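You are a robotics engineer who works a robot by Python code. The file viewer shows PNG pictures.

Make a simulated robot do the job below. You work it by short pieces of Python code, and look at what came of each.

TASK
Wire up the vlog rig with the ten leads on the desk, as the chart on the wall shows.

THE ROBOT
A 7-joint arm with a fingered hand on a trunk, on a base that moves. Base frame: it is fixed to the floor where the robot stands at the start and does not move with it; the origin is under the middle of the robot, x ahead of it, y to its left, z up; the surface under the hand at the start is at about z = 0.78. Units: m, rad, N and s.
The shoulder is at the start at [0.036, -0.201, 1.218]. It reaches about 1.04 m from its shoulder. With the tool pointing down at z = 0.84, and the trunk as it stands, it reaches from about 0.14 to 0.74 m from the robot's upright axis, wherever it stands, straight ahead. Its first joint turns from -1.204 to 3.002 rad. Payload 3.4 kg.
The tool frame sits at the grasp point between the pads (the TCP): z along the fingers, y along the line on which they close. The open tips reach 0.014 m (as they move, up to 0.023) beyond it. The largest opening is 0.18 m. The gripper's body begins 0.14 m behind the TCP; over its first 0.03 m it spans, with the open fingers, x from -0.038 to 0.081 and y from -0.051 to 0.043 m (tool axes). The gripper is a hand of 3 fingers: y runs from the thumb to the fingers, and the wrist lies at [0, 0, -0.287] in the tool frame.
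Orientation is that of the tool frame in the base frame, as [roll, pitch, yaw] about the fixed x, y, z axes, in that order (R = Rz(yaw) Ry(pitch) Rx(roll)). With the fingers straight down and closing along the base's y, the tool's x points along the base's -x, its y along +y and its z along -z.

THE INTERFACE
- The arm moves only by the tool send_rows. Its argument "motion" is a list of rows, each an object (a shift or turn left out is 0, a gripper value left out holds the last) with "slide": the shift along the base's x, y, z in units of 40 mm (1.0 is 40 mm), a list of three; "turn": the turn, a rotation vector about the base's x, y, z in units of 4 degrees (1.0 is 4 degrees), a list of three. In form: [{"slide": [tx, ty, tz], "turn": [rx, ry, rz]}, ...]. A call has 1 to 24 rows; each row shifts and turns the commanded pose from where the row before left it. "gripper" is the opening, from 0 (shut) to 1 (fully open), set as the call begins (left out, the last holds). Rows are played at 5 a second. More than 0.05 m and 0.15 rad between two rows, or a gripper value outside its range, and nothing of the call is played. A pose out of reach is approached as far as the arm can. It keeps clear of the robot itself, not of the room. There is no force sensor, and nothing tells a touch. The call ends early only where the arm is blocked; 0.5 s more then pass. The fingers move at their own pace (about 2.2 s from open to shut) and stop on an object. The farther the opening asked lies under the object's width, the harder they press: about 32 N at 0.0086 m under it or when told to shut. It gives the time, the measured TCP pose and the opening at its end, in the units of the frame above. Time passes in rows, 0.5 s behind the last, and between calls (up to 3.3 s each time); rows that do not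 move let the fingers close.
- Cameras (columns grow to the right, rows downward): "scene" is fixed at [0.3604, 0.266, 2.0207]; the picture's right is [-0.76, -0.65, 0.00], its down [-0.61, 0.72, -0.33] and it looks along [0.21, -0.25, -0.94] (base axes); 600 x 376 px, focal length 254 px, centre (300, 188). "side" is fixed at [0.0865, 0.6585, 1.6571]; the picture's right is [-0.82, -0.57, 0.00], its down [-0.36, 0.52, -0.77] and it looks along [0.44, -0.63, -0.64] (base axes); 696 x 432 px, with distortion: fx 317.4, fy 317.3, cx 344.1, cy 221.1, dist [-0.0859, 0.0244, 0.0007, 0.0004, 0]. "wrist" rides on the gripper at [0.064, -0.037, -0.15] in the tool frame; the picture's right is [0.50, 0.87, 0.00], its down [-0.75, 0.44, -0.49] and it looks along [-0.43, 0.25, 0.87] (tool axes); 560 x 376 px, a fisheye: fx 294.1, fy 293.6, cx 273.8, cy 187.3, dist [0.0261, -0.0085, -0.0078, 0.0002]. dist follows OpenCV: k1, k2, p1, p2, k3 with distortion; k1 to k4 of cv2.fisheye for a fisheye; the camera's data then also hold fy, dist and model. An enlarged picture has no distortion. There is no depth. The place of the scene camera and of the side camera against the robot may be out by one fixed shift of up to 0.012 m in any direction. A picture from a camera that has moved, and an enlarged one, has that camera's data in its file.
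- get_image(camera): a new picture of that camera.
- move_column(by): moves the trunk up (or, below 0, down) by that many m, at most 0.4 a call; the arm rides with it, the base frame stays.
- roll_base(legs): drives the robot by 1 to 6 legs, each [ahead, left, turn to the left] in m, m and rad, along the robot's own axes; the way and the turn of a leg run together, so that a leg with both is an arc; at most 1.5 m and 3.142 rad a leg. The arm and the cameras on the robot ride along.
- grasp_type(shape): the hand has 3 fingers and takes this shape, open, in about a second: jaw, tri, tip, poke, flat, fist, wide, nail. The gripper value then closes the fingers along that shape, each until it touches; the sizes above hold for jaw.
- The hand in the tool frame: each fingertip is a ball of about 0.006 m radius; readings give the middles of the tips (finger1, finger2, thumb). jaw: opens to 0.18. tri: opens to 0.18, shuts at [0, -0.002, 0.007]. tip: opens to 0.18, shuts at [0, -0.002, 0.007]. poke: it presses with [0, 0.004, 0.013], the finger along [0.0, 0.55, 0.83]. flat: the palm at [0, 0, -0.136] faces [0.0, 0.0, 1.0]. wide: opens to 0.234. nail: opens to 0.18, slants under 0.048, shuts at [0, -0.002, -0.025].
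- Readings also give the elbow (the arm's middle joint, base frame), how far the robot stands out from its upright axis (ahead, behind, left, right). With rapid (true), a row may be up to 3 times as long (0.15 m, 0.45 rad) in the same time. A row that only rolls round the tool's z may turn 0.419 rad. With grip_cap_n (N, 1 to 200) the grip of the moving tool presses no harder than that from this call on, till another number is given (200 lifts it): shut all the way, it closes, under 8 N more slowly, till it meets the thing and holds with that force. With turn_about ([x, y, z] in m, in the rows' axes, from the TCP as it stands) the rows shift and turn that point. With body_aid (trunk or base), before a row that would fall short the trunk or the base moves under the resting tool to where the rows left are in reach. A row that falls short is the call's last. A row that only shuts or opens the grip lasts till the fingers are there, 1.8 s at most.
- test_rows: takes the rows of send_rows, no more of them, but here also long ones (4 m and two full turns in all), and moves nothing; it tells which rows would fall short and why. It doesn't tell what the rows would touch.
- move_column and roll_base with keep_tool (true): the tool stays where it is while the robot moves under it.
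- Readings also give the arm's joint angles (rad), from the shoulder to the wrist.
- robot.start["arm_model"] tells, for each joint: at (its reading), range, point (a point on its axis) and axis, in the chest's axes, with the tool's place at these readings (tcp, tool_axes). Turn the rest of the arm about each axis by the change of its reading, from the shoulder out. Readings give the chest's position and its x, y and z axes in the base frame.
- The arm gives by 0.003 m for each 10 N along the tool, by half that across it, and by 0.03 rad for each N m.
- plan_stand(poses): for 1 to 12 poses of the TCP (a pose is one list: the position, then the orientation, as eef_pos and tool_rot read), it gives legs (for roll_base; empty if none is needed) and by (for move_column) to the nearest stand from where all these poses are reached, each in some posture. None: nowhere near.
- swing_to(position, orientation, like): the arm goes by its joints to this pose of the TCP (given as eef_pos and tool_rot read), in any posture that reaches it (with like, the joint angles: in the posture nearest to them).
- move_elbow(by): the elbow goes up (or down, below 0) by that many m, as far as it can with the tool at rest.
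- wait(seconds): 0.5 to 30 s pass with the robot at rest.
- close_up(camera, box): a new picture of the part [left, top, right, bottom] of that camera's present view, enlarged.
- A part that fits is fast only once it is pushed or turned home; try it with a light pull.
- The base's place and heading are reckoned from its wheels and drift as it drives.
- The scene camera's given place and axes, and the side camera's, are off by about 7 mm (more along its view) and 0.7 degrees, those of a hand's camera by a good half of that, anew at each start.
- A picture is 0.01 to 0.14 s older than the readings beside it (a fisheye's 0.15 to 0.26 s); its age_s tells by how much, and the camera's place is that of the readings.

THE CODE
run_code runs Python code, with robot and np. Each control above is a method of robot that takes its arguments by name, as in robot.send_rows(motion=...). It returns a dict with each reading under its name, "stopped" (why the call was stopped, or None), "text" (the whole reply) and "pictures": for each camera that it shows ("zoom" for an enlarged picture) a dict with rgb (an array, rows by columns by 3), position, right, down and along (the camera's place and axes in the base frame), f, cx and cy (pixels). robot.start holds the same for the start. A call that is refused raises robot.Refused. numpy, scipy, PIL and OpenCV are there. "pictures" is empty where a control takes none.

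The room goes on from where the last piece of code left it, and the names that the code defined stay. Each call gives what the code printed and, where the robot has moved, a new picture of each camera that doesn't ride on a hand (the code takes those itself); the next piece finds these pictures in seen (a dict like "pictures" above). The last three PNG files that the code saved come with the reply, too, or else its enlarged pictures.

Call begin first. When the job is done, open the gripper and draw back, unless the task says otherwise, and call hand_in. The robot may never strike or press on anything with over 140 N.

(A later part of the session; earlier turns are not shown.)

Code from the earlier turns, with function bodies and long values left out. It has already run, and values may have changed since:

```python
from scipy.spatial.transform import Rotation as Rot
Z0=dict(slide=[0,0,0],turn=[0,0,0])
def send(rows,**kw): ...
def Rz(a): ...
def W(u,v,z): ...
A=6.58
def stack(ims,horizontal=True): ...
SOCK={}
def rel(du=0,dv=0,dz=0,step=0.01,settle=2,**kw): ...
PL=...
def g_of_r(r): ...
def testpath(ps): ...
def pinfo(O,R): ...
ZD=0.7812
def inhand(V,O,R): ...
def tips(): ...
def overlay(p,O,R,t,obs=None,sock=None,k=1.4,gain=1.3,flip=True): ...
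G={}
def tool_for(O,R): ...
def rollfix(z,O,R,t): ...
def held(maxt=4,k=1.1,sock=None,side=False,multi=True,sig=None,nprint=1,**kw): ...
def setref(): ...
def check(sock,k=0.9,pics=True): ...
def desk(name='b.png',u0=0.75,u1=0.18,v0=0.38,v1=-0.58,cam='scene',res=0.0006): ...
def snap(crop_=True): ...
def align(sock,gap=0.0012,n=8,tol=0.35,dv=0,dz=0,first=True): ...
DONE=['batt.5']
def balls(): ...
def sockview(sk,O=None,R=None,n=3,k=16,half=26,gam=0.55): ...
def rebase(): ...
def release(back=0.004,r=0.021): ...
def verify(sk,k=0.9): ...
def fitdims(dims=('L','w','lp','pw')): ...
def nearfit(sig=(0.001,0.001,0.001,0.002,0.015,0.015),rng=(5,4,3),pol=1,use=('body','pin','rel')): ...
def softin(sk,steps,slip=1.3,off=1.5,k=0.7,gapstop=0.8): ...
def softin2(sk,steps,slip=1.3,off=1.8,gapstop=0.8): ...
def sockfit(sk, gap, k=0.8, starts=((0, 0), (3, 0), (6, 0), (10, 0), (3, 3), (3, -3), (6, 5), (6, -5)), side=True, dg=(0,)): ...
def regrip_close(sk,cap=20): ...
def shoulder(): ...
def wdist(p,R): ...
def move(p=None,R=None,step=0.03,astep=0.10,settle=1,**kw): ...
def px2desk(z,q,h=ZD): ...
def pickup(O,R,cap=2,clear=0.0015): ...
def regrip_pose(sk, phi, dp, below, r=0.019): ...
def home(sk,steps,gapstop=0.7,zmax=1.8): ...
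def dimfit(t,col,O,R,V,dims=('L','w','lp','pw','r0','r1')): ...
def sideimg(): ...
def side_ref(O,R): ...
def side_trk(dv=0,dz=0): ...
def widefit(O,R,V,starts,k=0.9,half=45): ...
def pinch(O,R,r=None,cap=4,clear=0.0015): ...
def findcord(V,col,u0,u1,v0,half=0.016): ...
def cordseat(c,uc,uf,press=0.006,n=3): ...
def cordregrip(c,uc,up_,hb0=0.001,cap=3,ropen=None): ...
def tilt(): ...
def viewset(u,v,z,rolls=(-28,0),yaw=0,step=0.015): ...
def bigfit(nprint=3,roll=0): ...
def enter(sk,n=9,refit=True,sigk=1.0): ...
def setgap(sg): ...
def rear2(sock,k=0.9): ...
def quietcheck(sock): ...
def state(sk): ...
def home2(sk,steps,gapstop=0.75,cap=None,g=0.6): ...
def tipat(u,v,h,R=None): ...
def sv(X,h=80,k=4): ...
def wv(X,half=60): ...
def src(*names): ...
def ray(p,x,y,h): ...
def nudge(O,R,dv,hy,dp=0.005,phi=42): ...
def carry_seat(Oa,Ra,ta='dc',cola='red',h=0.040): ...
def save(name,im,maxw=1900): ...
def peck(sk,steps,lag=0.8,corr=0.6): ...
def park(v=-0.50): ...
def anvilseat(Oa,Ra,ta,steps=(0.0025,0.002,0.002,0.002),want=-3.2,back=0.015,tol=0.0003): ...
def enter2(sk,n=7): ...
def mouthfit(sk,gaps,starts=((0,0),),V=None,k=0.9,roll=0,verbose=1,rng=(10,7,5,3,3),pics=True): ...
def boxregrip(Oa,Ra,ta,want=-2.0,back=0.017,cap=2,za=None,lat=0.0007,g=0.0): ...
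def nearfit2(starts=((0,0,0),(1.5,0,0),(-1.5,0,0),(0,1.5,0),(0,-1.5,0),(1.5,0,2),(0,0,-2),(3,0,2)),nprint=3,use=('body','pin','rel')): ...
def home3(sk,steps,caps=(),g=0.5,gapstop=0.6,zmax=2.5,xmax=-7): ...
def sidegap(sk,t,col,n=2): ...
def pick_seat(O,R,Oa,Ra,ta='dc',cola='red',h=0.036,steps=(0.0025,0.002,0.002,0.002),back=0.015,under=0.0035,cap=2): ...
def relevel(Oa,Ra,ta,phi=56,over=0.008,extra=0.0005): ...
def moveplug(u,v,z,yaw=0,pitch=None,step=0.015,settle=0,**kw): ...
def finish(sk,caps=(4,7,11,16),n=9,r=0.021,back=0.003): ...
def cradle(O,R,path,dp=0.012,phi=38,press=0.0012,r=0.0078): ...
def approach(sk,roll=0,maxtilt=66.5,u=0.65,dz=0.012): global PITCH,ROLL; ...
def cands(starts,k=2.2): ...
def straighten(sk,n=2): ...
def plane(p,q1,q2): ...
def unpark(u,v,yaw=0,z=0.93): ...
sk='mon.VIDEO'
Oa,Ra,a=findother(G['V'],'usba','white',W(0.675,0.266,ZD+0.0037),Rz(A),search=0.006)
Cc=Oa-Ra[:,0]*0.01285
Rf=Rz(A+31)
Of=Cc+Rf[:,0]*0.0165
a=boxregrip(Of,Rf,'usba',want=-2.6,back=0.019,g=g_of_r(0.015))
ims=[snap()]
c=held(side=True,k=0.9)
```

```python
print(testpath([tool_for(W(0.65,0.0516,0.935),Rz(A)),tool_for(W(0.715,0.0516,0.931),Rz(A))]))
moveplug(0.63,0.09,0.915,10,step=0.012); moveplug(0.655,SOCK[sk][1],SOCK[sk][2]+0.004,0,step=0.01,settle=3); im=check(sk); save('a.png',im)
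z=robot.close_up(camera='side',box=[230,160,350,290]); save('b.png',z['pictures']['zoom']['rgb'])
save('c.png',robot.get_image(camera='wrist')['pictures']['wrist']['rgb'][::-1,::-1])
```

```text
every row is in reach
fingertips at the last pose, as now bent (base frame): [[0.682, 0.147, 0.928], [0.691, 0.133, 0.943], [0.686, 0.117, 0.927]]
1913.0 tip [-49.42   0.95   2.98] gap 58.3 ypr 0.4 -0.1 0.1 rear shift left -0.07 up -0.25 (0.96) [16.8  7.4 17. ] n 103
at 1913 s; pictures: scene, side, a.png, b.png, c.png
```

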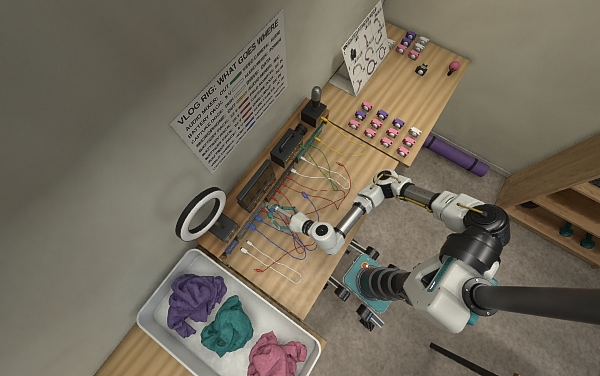

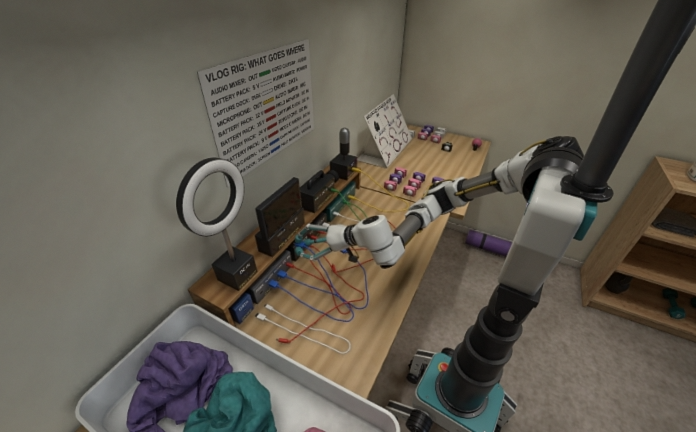

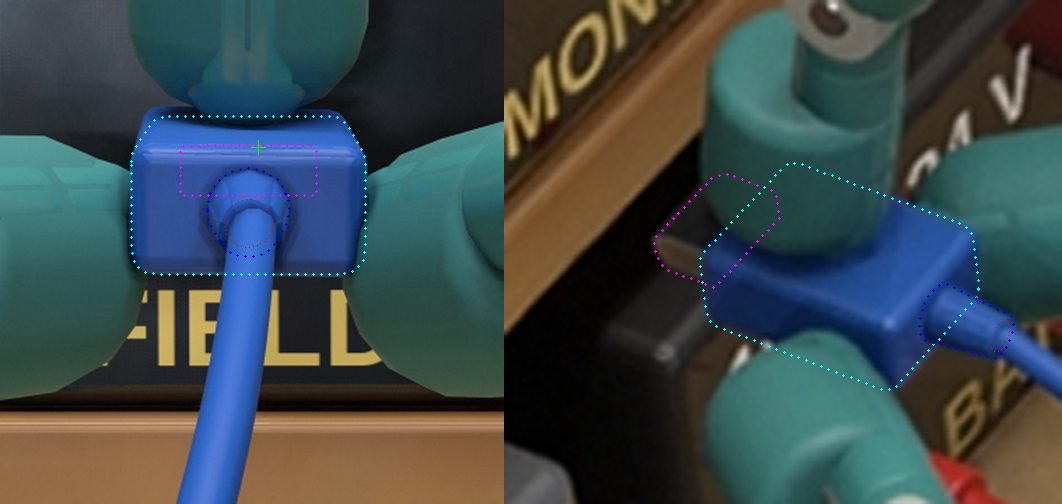

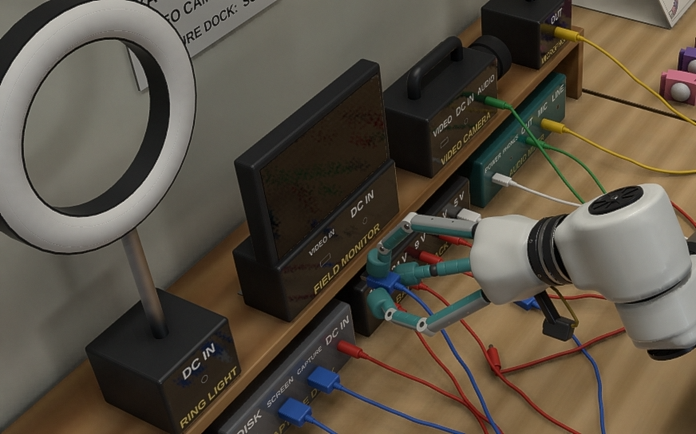

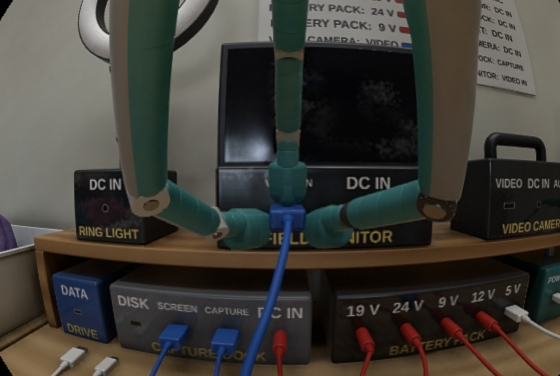

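```python
O1,R1=nearfit2(starts=((0,0,0),(2,0,0),(3,0,0),(4,0,0),(2.5,1,0),(2.5,-1,0),(2.5,0,1.5),(2.5,0,-1.5)),nprint=8)
save('a.png',stack([overlay(G['z'],O1,R1,'hdmi',k=1.5,gain=1.4),overlay(G['zs'],O1,R1,'hdmi',k=7.5,flip=False)])); print(PL['hdmi'])
```

```text
sc 183 O [653.   52.8 935.3] yaw 0.9 pitch(up) 2.3 roll 1.2 tip [-50.21   1.28   4.41]
sc 182 O [653.   52.8 935.4] yaw 1.0 pitch(up) 2.4 roll 1.2 tip [-50.22   1.29   4.42]
sc 181 O [653.   52.7 935.3] yaw 0.9 pitch(up) 2.3 roll 1.2 tip [-50.21   1.22   4.38]
sc 178 O [653.1  52.8 935.3] yaw 1.1 pitch(up) 2.4 roll 1.2 tip [-50.19   1.36   4.42]
sc 176 O [653.1  52.9 935.3] yaw 1.1 pitch(up) 2.4 roll 1.3 tip [-50.16   1.4    4.42]
sc 176 O [653.1  52.9 935.4] yaw 1.1 pitch(up) 2.4 roll 1.3 tip [-50.2    1.39   4.45]
sc 173 O [653.   52.8 935.4] yaw 1.1 pitch(up) 2.4 roll 1.3 tip [-50.21   1.36   4.45]
sc 172 O [653.   52.9 935.3] yaw 1.1 pitch(up) 2.3 roll 1.3 tip [-50.22   1.4    4.4 ]
{'kind': 'box', 'L': 0.0278, 'w': 0.02085, 'h': 0.0122, 'lp': 0.0089, 'pw': 0.014, 'ph': 0.0044, 'dp': 0.021, 'r0': 0.0036, 'r1': 0.0028, 'lr': 0.0093, 'rc': 0.002, 'rr': 0.0021}
at 1913 s; pictures: a.png
```

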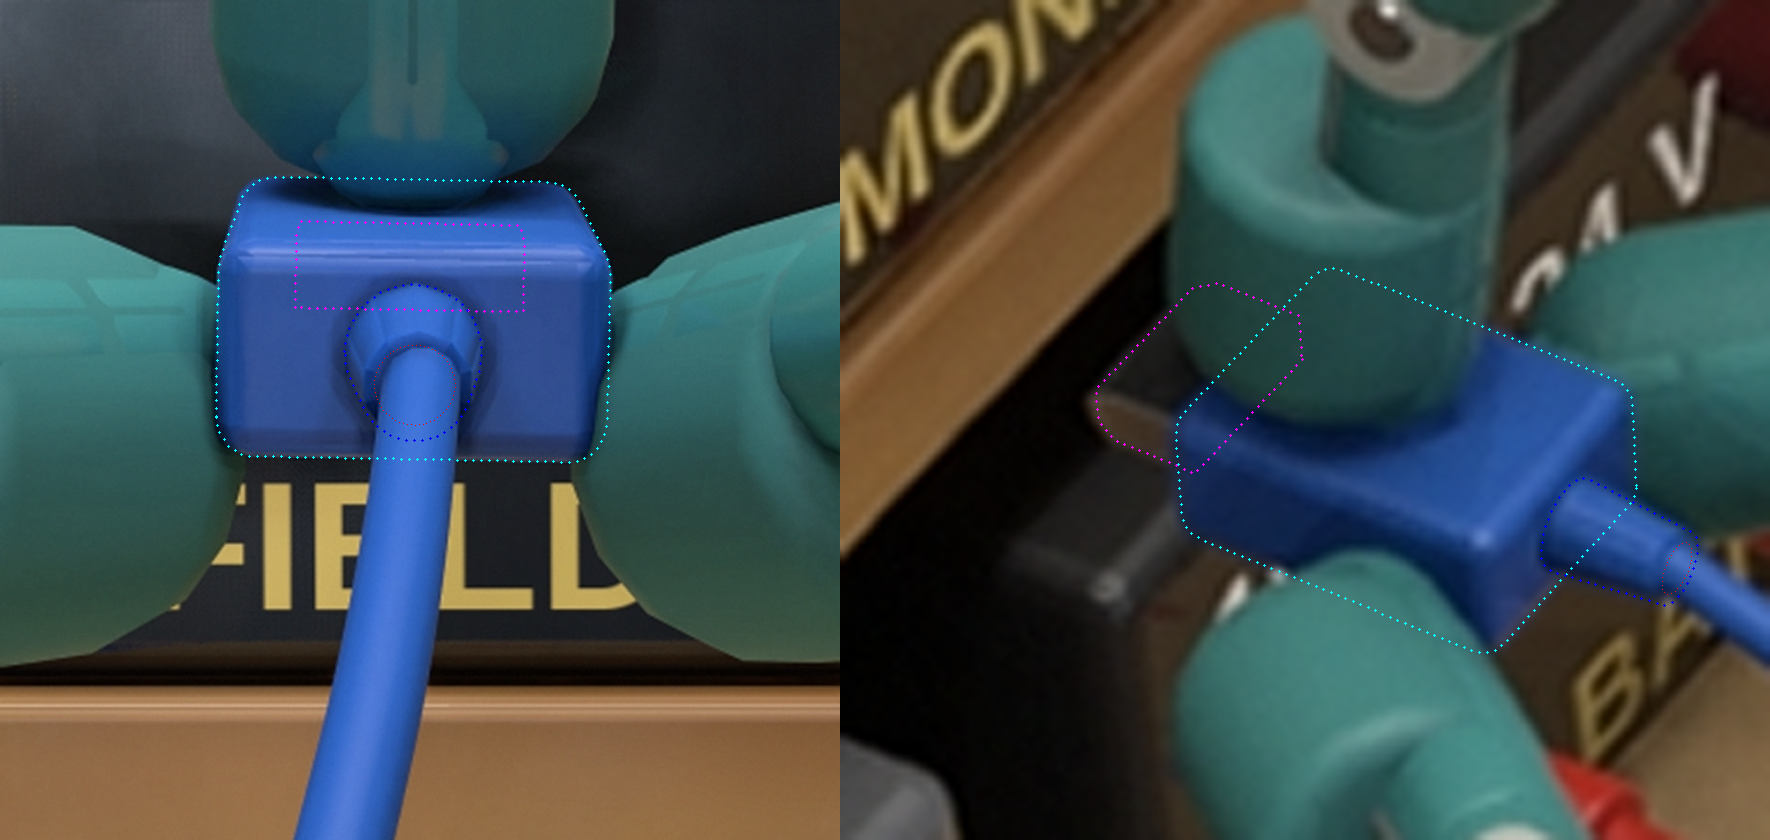

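```python
R1=rollfix(G['z'],O1,R1,'hdmi'); print(pinfo(O1,R1)); G['H']=inhand(G['V'],O1,R1); setref(); 
align(sk,gap=0.003,n=3,tol=0.4); check(sk); O1,R1=nearfit2(nprint=4); save('a.png',G['im']); print(pinfo(O1,rollfix(G['z'],O1,R1,'hdmi')))
save('b.png',stack([overlay(G['z'],O1,R1,'hdmi',k=1.5,gain=1.4),overlay(G['zs'],O1,R1,'hdmi',k=7.5,flip=False,sock=sk)]))
```

```text
O [653.   52.8 935.3] yaw 0.9 pitch(up) 2.3 roll 0.6
1915.1 tip [-11.05  -0.91   1.97] gap 20.0 ypr -0.2 0.2 0.0 rear shift left 0.13 up -0.31 (0.97) [16.8  7.9 17. ] n 79
1916.6 tip [-4.34  0.21 -0.63] gap 13.2 ypr -0.2 -0.2 -0.2 rear shift left 0.17 up -0.34 (0.97) [16.8  7.9 17. ] n 73
1917.5 tip [-3.1   0.24 -0.29] gap 12.0 ypr -0.3 -0.2 -0.2 rear shift left 0.17 up -0.33 (0.97) [16.8  7.9 17. ] n 73
1917.5 tip [-3.1   0.24 -0.29] gap 12.0 ypr -0.3 -0.2 -0.2 rear shift left 0.17 up -0.33 (0.97) [16.8  7.9 17. ] n 73
sc 204 O [700.3  52.4 931.5] yaw 0.5 pitch(up) 1.3 roll -0.1 tip [-2.92  0.8   0.37]
sc 203 O [700.4  52.3 931.4] yaw 0.3 pitch(up) 1.1 roll -0.1 tip [-2.9   0.73  0.29]
sc 201 O [700.3  52.4 931.4] yaw 0.6 pitch(up) 1.2 roll 0.0 tip [-2.94  0.87  0.34]
sc 198 O [700.3  52.4 931.4] yaw 0.4 pitch(up) 1.2 roll -0.1 tip [-2.92  0.79  0.34]
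O [700.3  52.4 931.5] yaw 0.5 pitch(up) 1.3 roll -0.6
at 1918 s; pictures: scene, side, a.png, b.png
```

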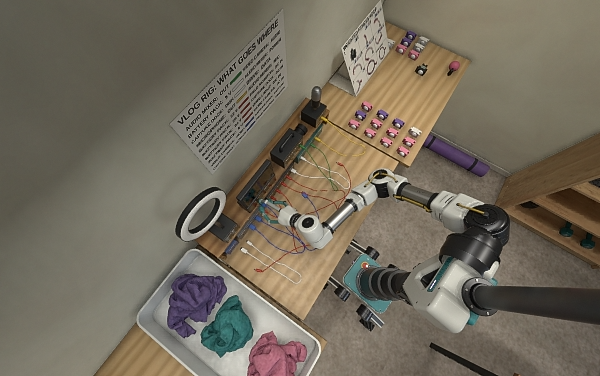

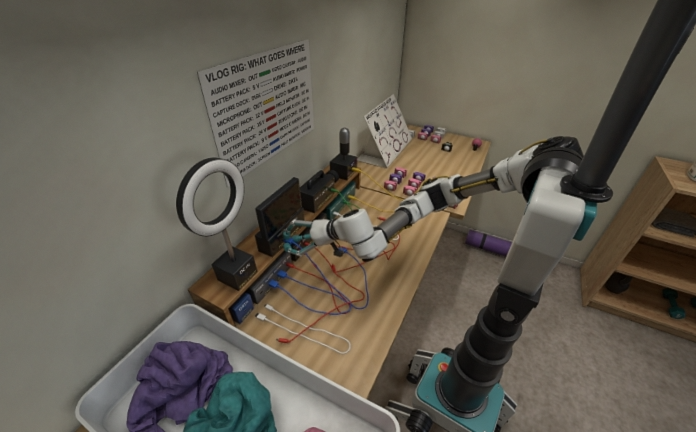

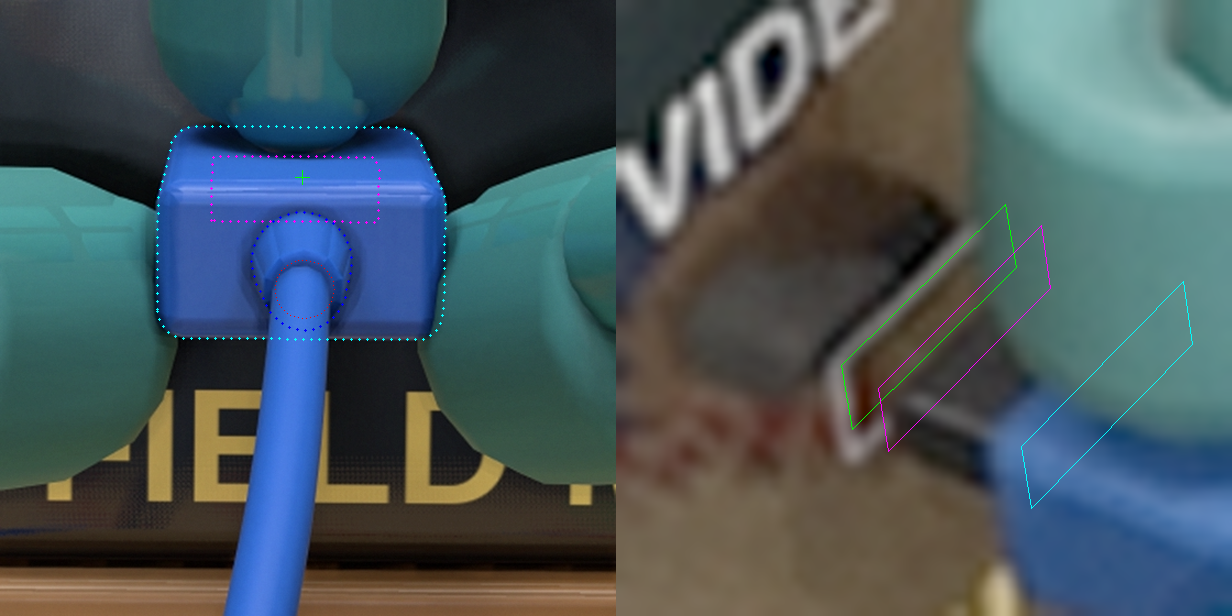

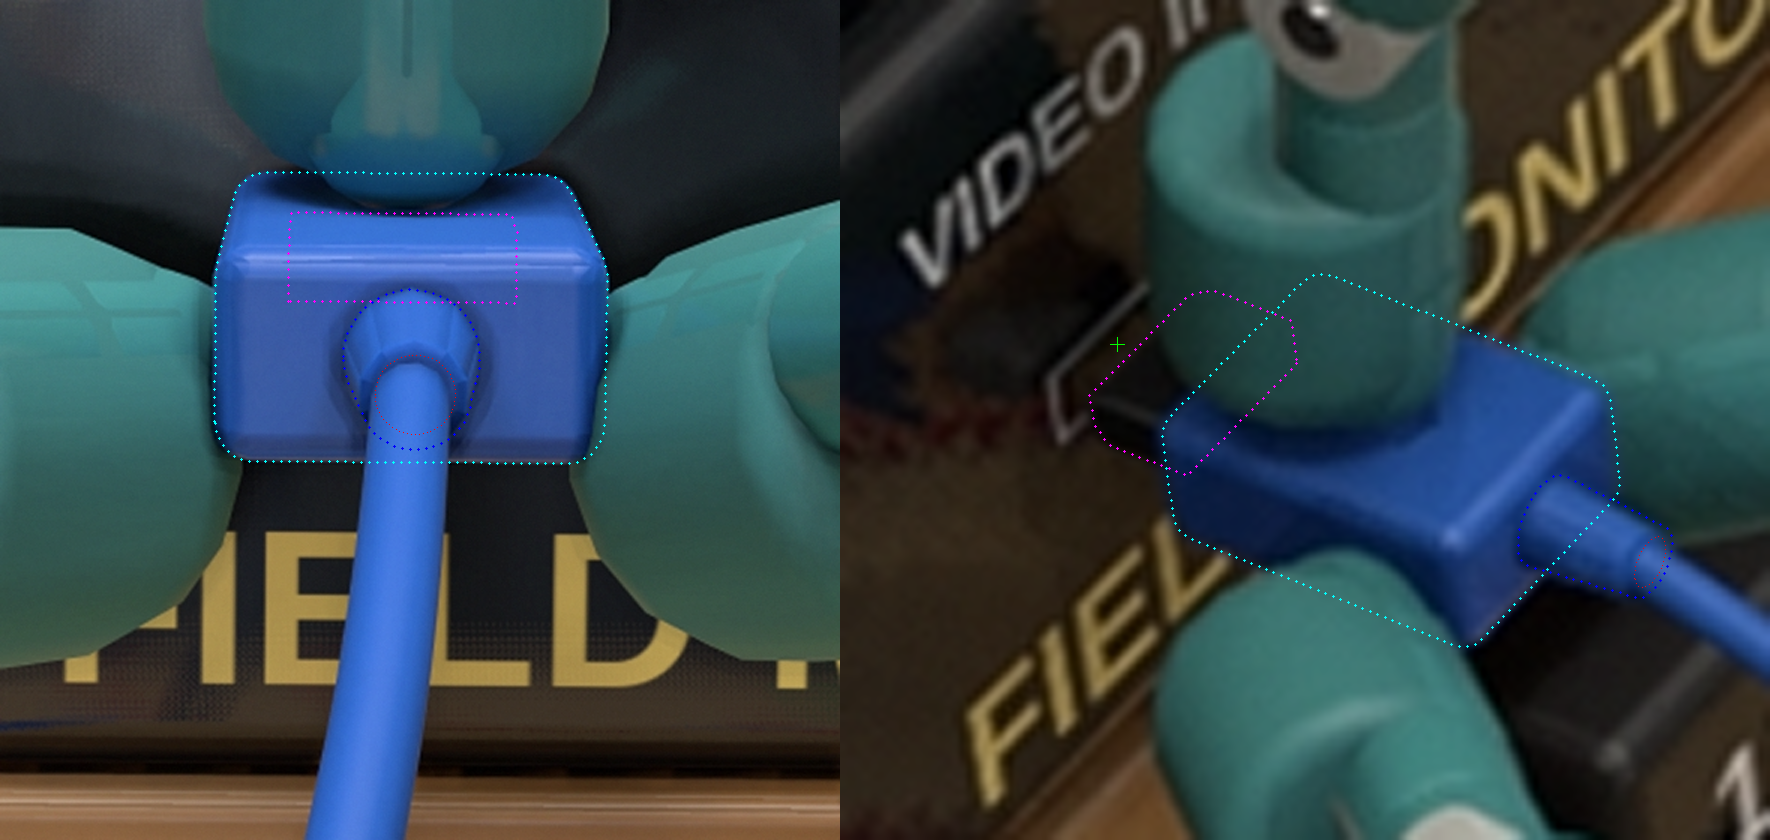

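```python
R1=Rz(A+0.45)@Rot.from_euler('yx',[-1.25,-0.3],degrees=True).as_matrix(); G['H']=inhand(G['V'],O1,R1); setref(); check(sk,pics=False)
a=enter2(sk); b=mouthfit(sk,(4,5,6,7,8)); save('a.png',a); save('b.png',b)
```

```text
1917.5 tip [-2.92  0.8   0.37] gap 11.8 ypr 0.5 1.3 -0.3 rear shift left -0.00 up 0.00 (0.99) [16.8  7.9 17. ] n 73
1918.3 tip [-2.04  0.06  0.26] gap 10.9 ypr 0.5 1.3 -0.3 rear shift left -0.11 up 0.37 (0.96) [16.8  8.5 17. ] n 72
   SIDE gap 10.9 (moved 0.0, z 0.0) ncc 1.00
1919.3 tip [-0.45 -0.13 -0.54] gap 9.3 ypr 0.4 1.3 -0.3 rear shift left -0.09 up -0.07 (0.99) [16.8  8.5 17. ] n 70
   SIDE gap 9.3 (moved 1.6, z -1.7) ncc 0.98
1920.2 tip [-0.3  -0.01 -0.11] gap 9.2 ypr 0.5 1.3 -0.3 rear shift left -0.18 up -0.02 (0.99) [16.8  8.5 17. ] n 71
   SIDE gap 9.6 (moved 1.3, z -0.7) ncc 0.99
1921.1 tip [0.5  0.11 0.01] gap 8.4 ypr 0.5 1.3 -0.3 rear shift left -0.21 up -0.09 (0.99) [16.8  7.6 17. ] n 71
   SIDE gap 8.9 (moved 2.0, z -0.8) ncc 0.99
1922.0 tip [ 1.36 -0.05  0.06] gap 7.5 ypr 0.5 1.3 -0.3 rear shift left -0.36 up -0.31 (0.99) [16.3  7.6 17. ] n 72
   SIDE gap 8.6 (moved 2.4, z -0.6) ncc 0.99
  blocked
balls in plug frame [[-20.5, 14.5, -3.2], [-13.8, 1.1, 11.7], [-20.0, -14.2, -3.5]]
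1922.0 MOUTH sc 135 gap 8.1 .3] yaw 1.5 pitch(up) 2.0 roll 0.1 rear [-0.73 -0.98] pads x -19.7 z -3.2 -3.3 top x -13.1
at 1922 s; pictures: scene, side, a.png, b.png
```

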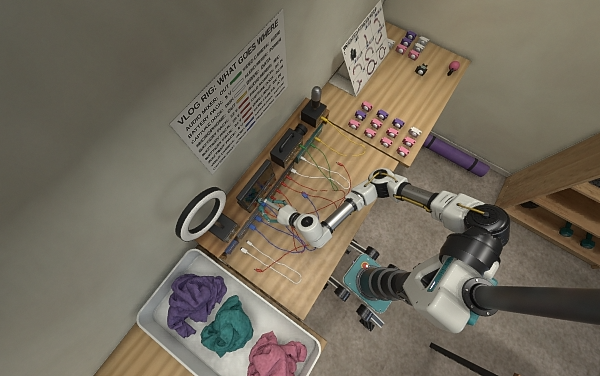

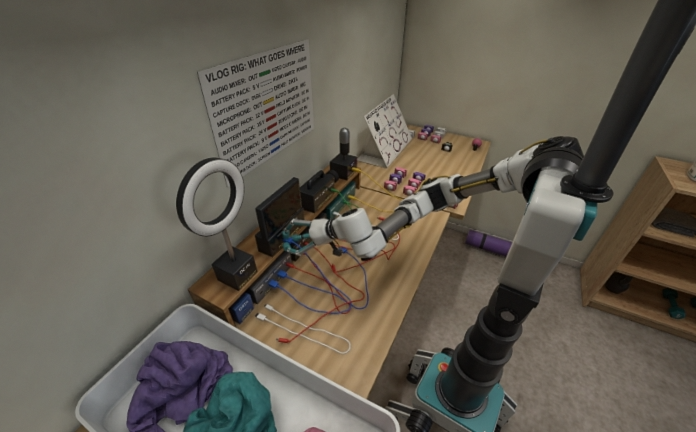

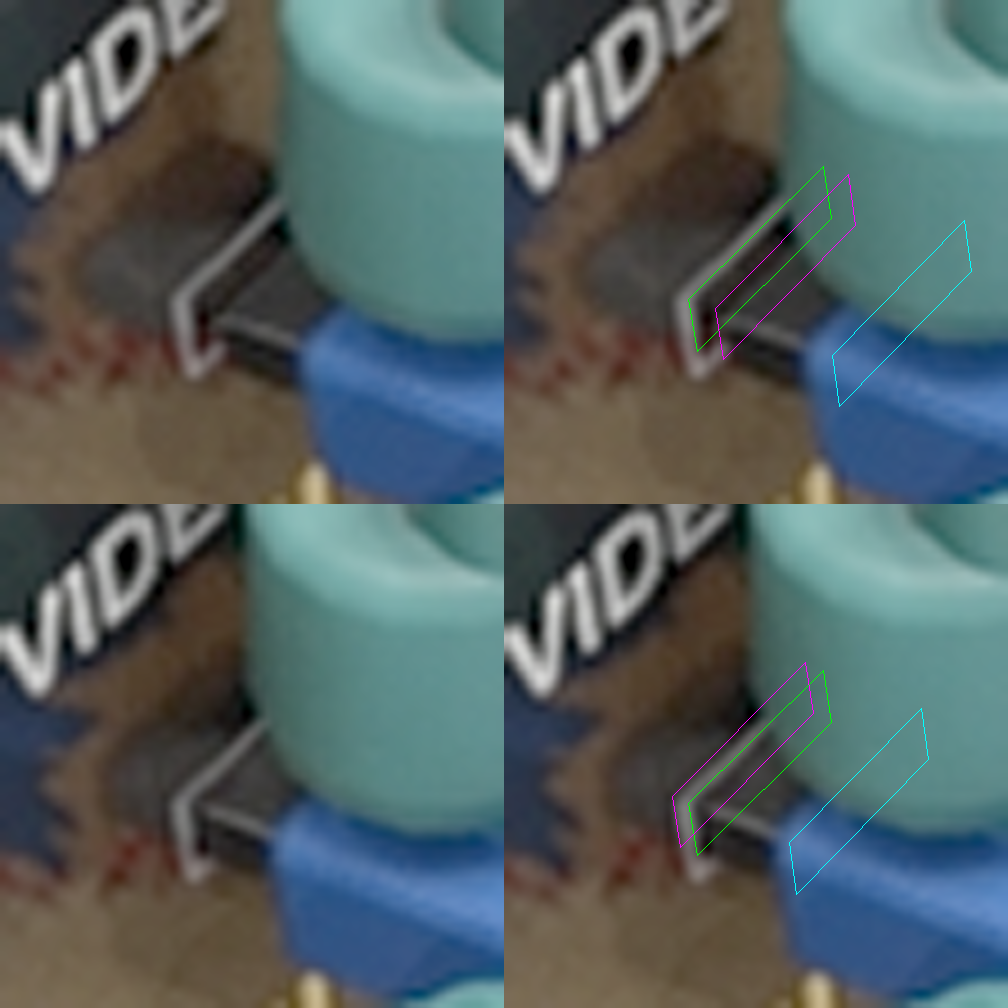

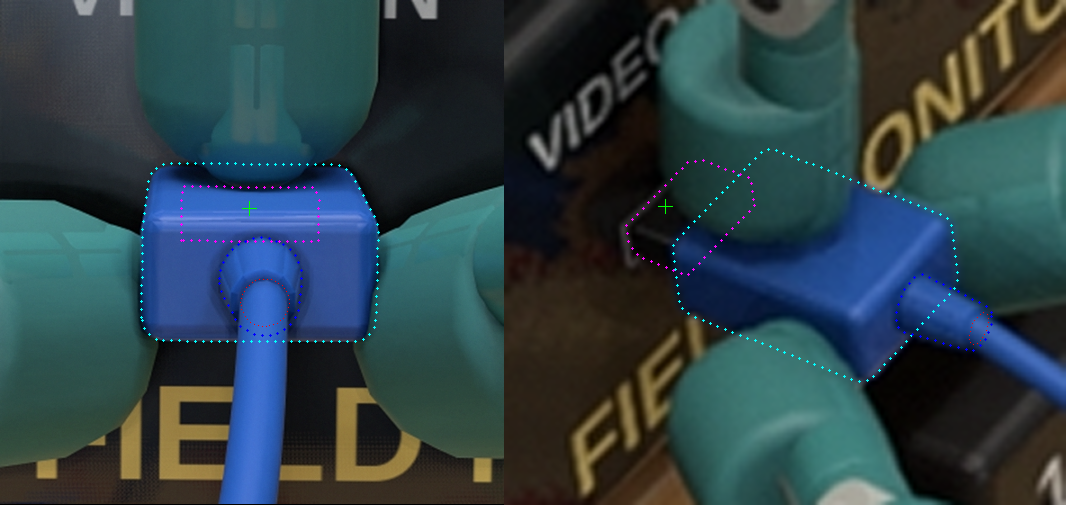

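```python
straighten(sk,n=2); im=home3(sk,[0.001,0.0015,0.0015],caps=(7,)); save('a.png',im); save('b.png',sockview(sk,G['O'],G['R'],half=28,k=9))
```

```text
1922.8 MOUTH sc 125 gap 7.9 .3] yaw 0.6 pitch(up) 0.1 roll 0.3 rear [ 0.   -0.05] pads x -18.9 z -2.8 -3.1 top x -13.3
1923.5 MOUTH sc 98 gap 7.6 3] yaw 0.3 pitch(up) -0.5 roll 0.4 rear [-0.17  0.23] pads x -19.1 z -2.8 -3.1 top x -14.1
1924.4 MOUTH sc 117 gap 7.7 .3] yaw 0.1 pitch(up) 0.2 roll 0.3 rear [-0.05 -0.09] pads x -18.9 z -2.8 -3.1 top x -13.7
1925.3 MOUTH sc 126 gap 6.9 .3] yaw 0.7 pitch(up) 0.6 roll 0.3 rear [-0.33 -0.3 ] pads x -19.2 z -2.7 -3.0 top x -13.8
1926.2 MOUTH sc 115 gap 6.7 3] yaw 1.2 pitch(up) 2.7 roll -0.3 rear [-0.6  -1.29] pads x -19.2 z -3.2 -2.9 top x -12.6
at 1926 s; pictures: scene, side, a.png, b.png
```

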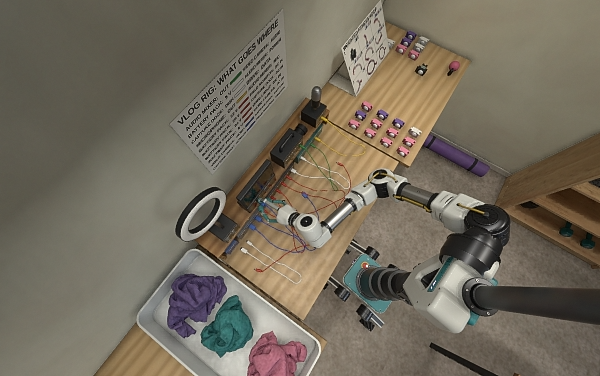

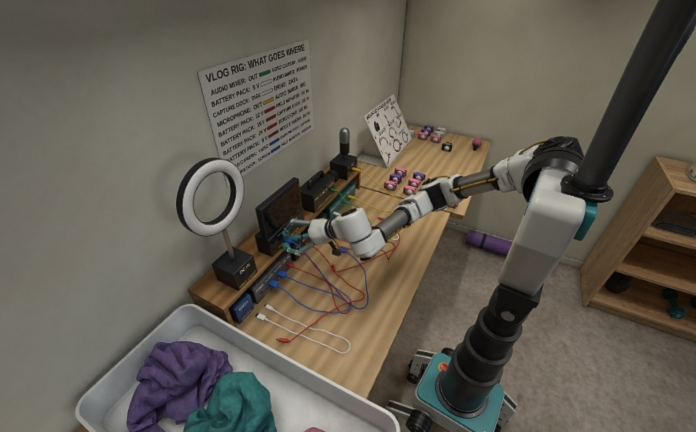

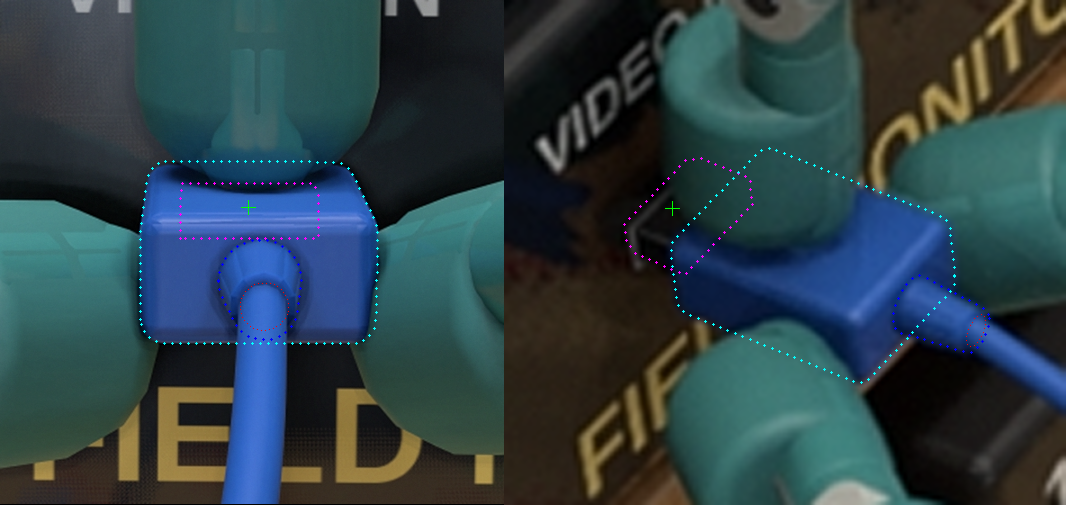

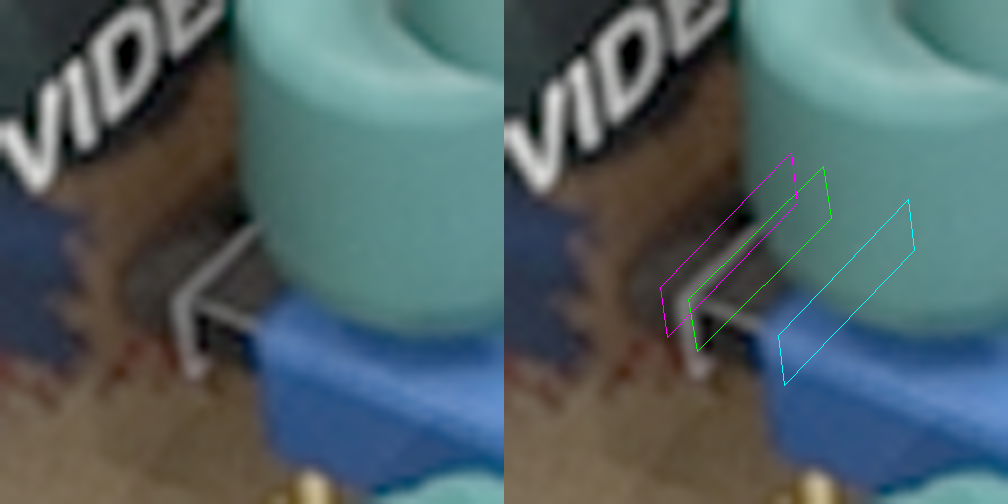

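```python
im=home3(sk,[0.0015]+[0.002]*7,caps=(10,14)); save('a.png',im)
```

```text
1927.6 MOUTH sc 155 gap 6.3  yaw -1.1 pitch(up) -0.8 roll -1.0 rear [0.54 0.39] pads x -18.8 z -2.3 -1.9 top x -14.8
1928.5 MOUTH sc 144 gap 5.7 ] yaw -1.0 pitch(up) 0.0 roll -1.0 rear [ 0.48 -0.  ] pads x -18.7 z -2.2 -1.8 top x -14.5
1929.6 MOUTH sc 128 gap 4.9  yaw -0.9 pitch(up) -0.2 roll -0.9 rear [0.46 0.1 ] pads x -18.8 z -2.7 -2.2 top x -14.4
1930.7 MOUTH sc 137 gap 4.2  yaw -0.7 pitch(up) -0.0 roll -1.1 rear [0.34 0.02] pads x -18.3 z -2.6 -2.2 top x -14.5
1932.4 MOUTH sc 100 gap 0.4  yaw -0.5 pitch(up) -0.3 roll -1.1 rear [0.27 0.17] pads x -18.3 z -2.8 -2.3 top x -14.5
at 1932 s; pictures: scene, side, a.png
```

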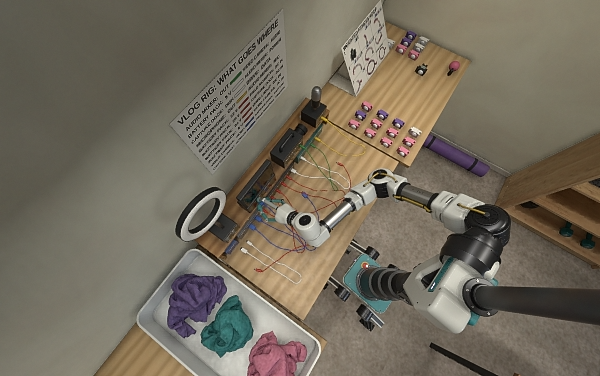

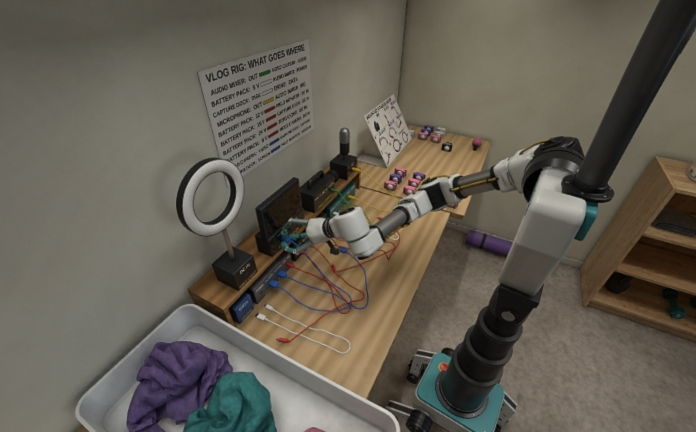

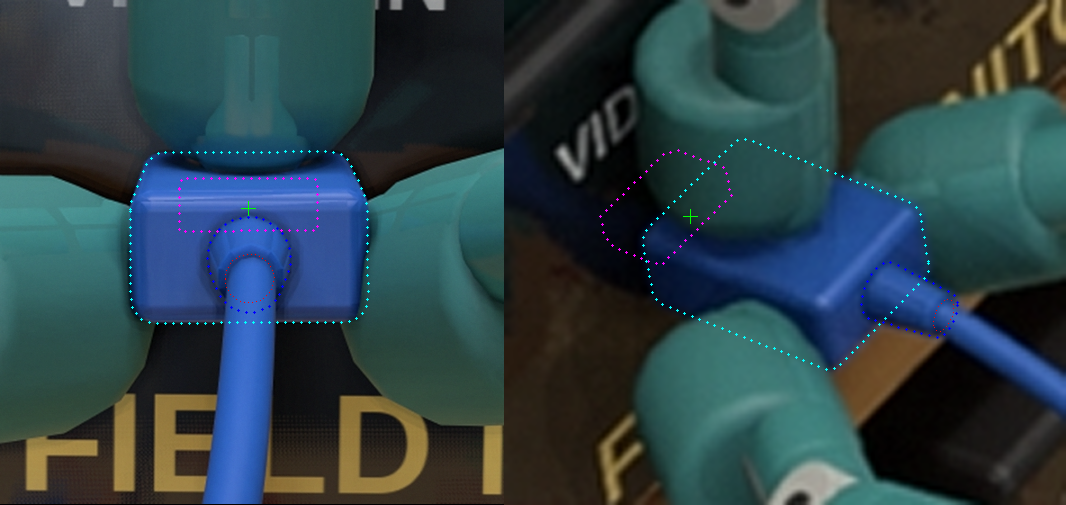

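```python
im=home3(sk,[0.0015]); release(back=0.004,r=0.0225); im2=verify(sk); save('a.png',stack([im,im2]))
```

```text
1933.9 MOUTH sc 92 gap 0.2  yaw -0.5 pitch(up) -0.2 roll -1.0 rear [0.27 0.09] pads x -18.2 z -2.9 -2.5 top x -13.4
VERIFY sc 350 O [711.9  51.8 931.3] yaw -0.5 pitch(up) 0.1 roll -0.5 gap 0.2 [(347, np.float64(0.2)), (344, np.float64(0.2))]
at 1940 s; pictures: scene, side, a.png
```

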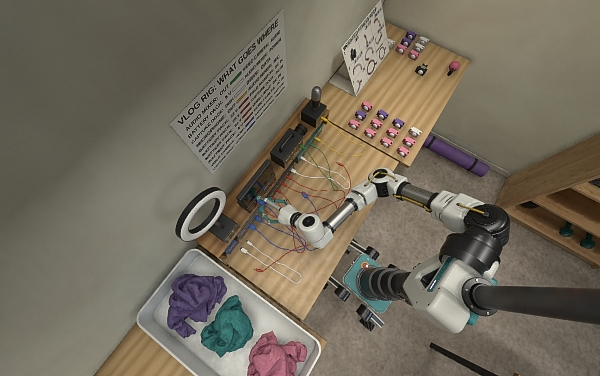

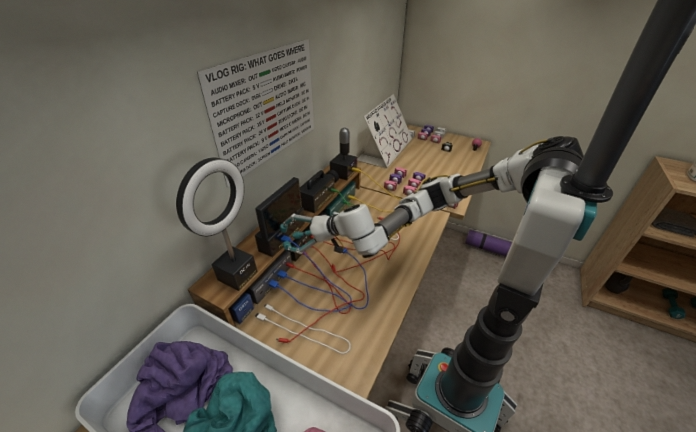

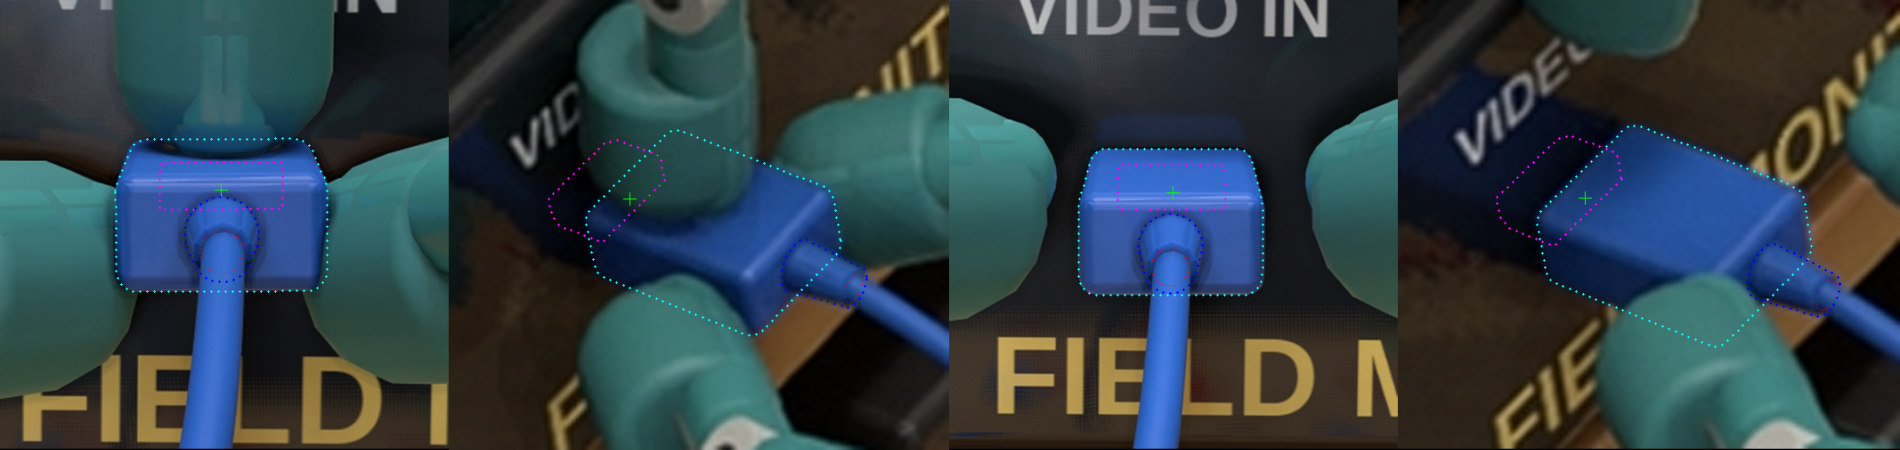

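```python
DONE.append(sk); park(); r=sidegap(sk,'hdmi','blue'); desk('b.png',v1=-0.45,res=0.0005)
z=robot.close_up(camera='side',box=[220,180,420,380]); save('c.png',z['pictures']['zoom']['rgb'])
```

```text
mon.VIDEO [(405, 0.28), (405, 0.27), (405, 0.27), (405, 0.27)]
at 1948 s; pictures: scene, side, b.png, c.png
```

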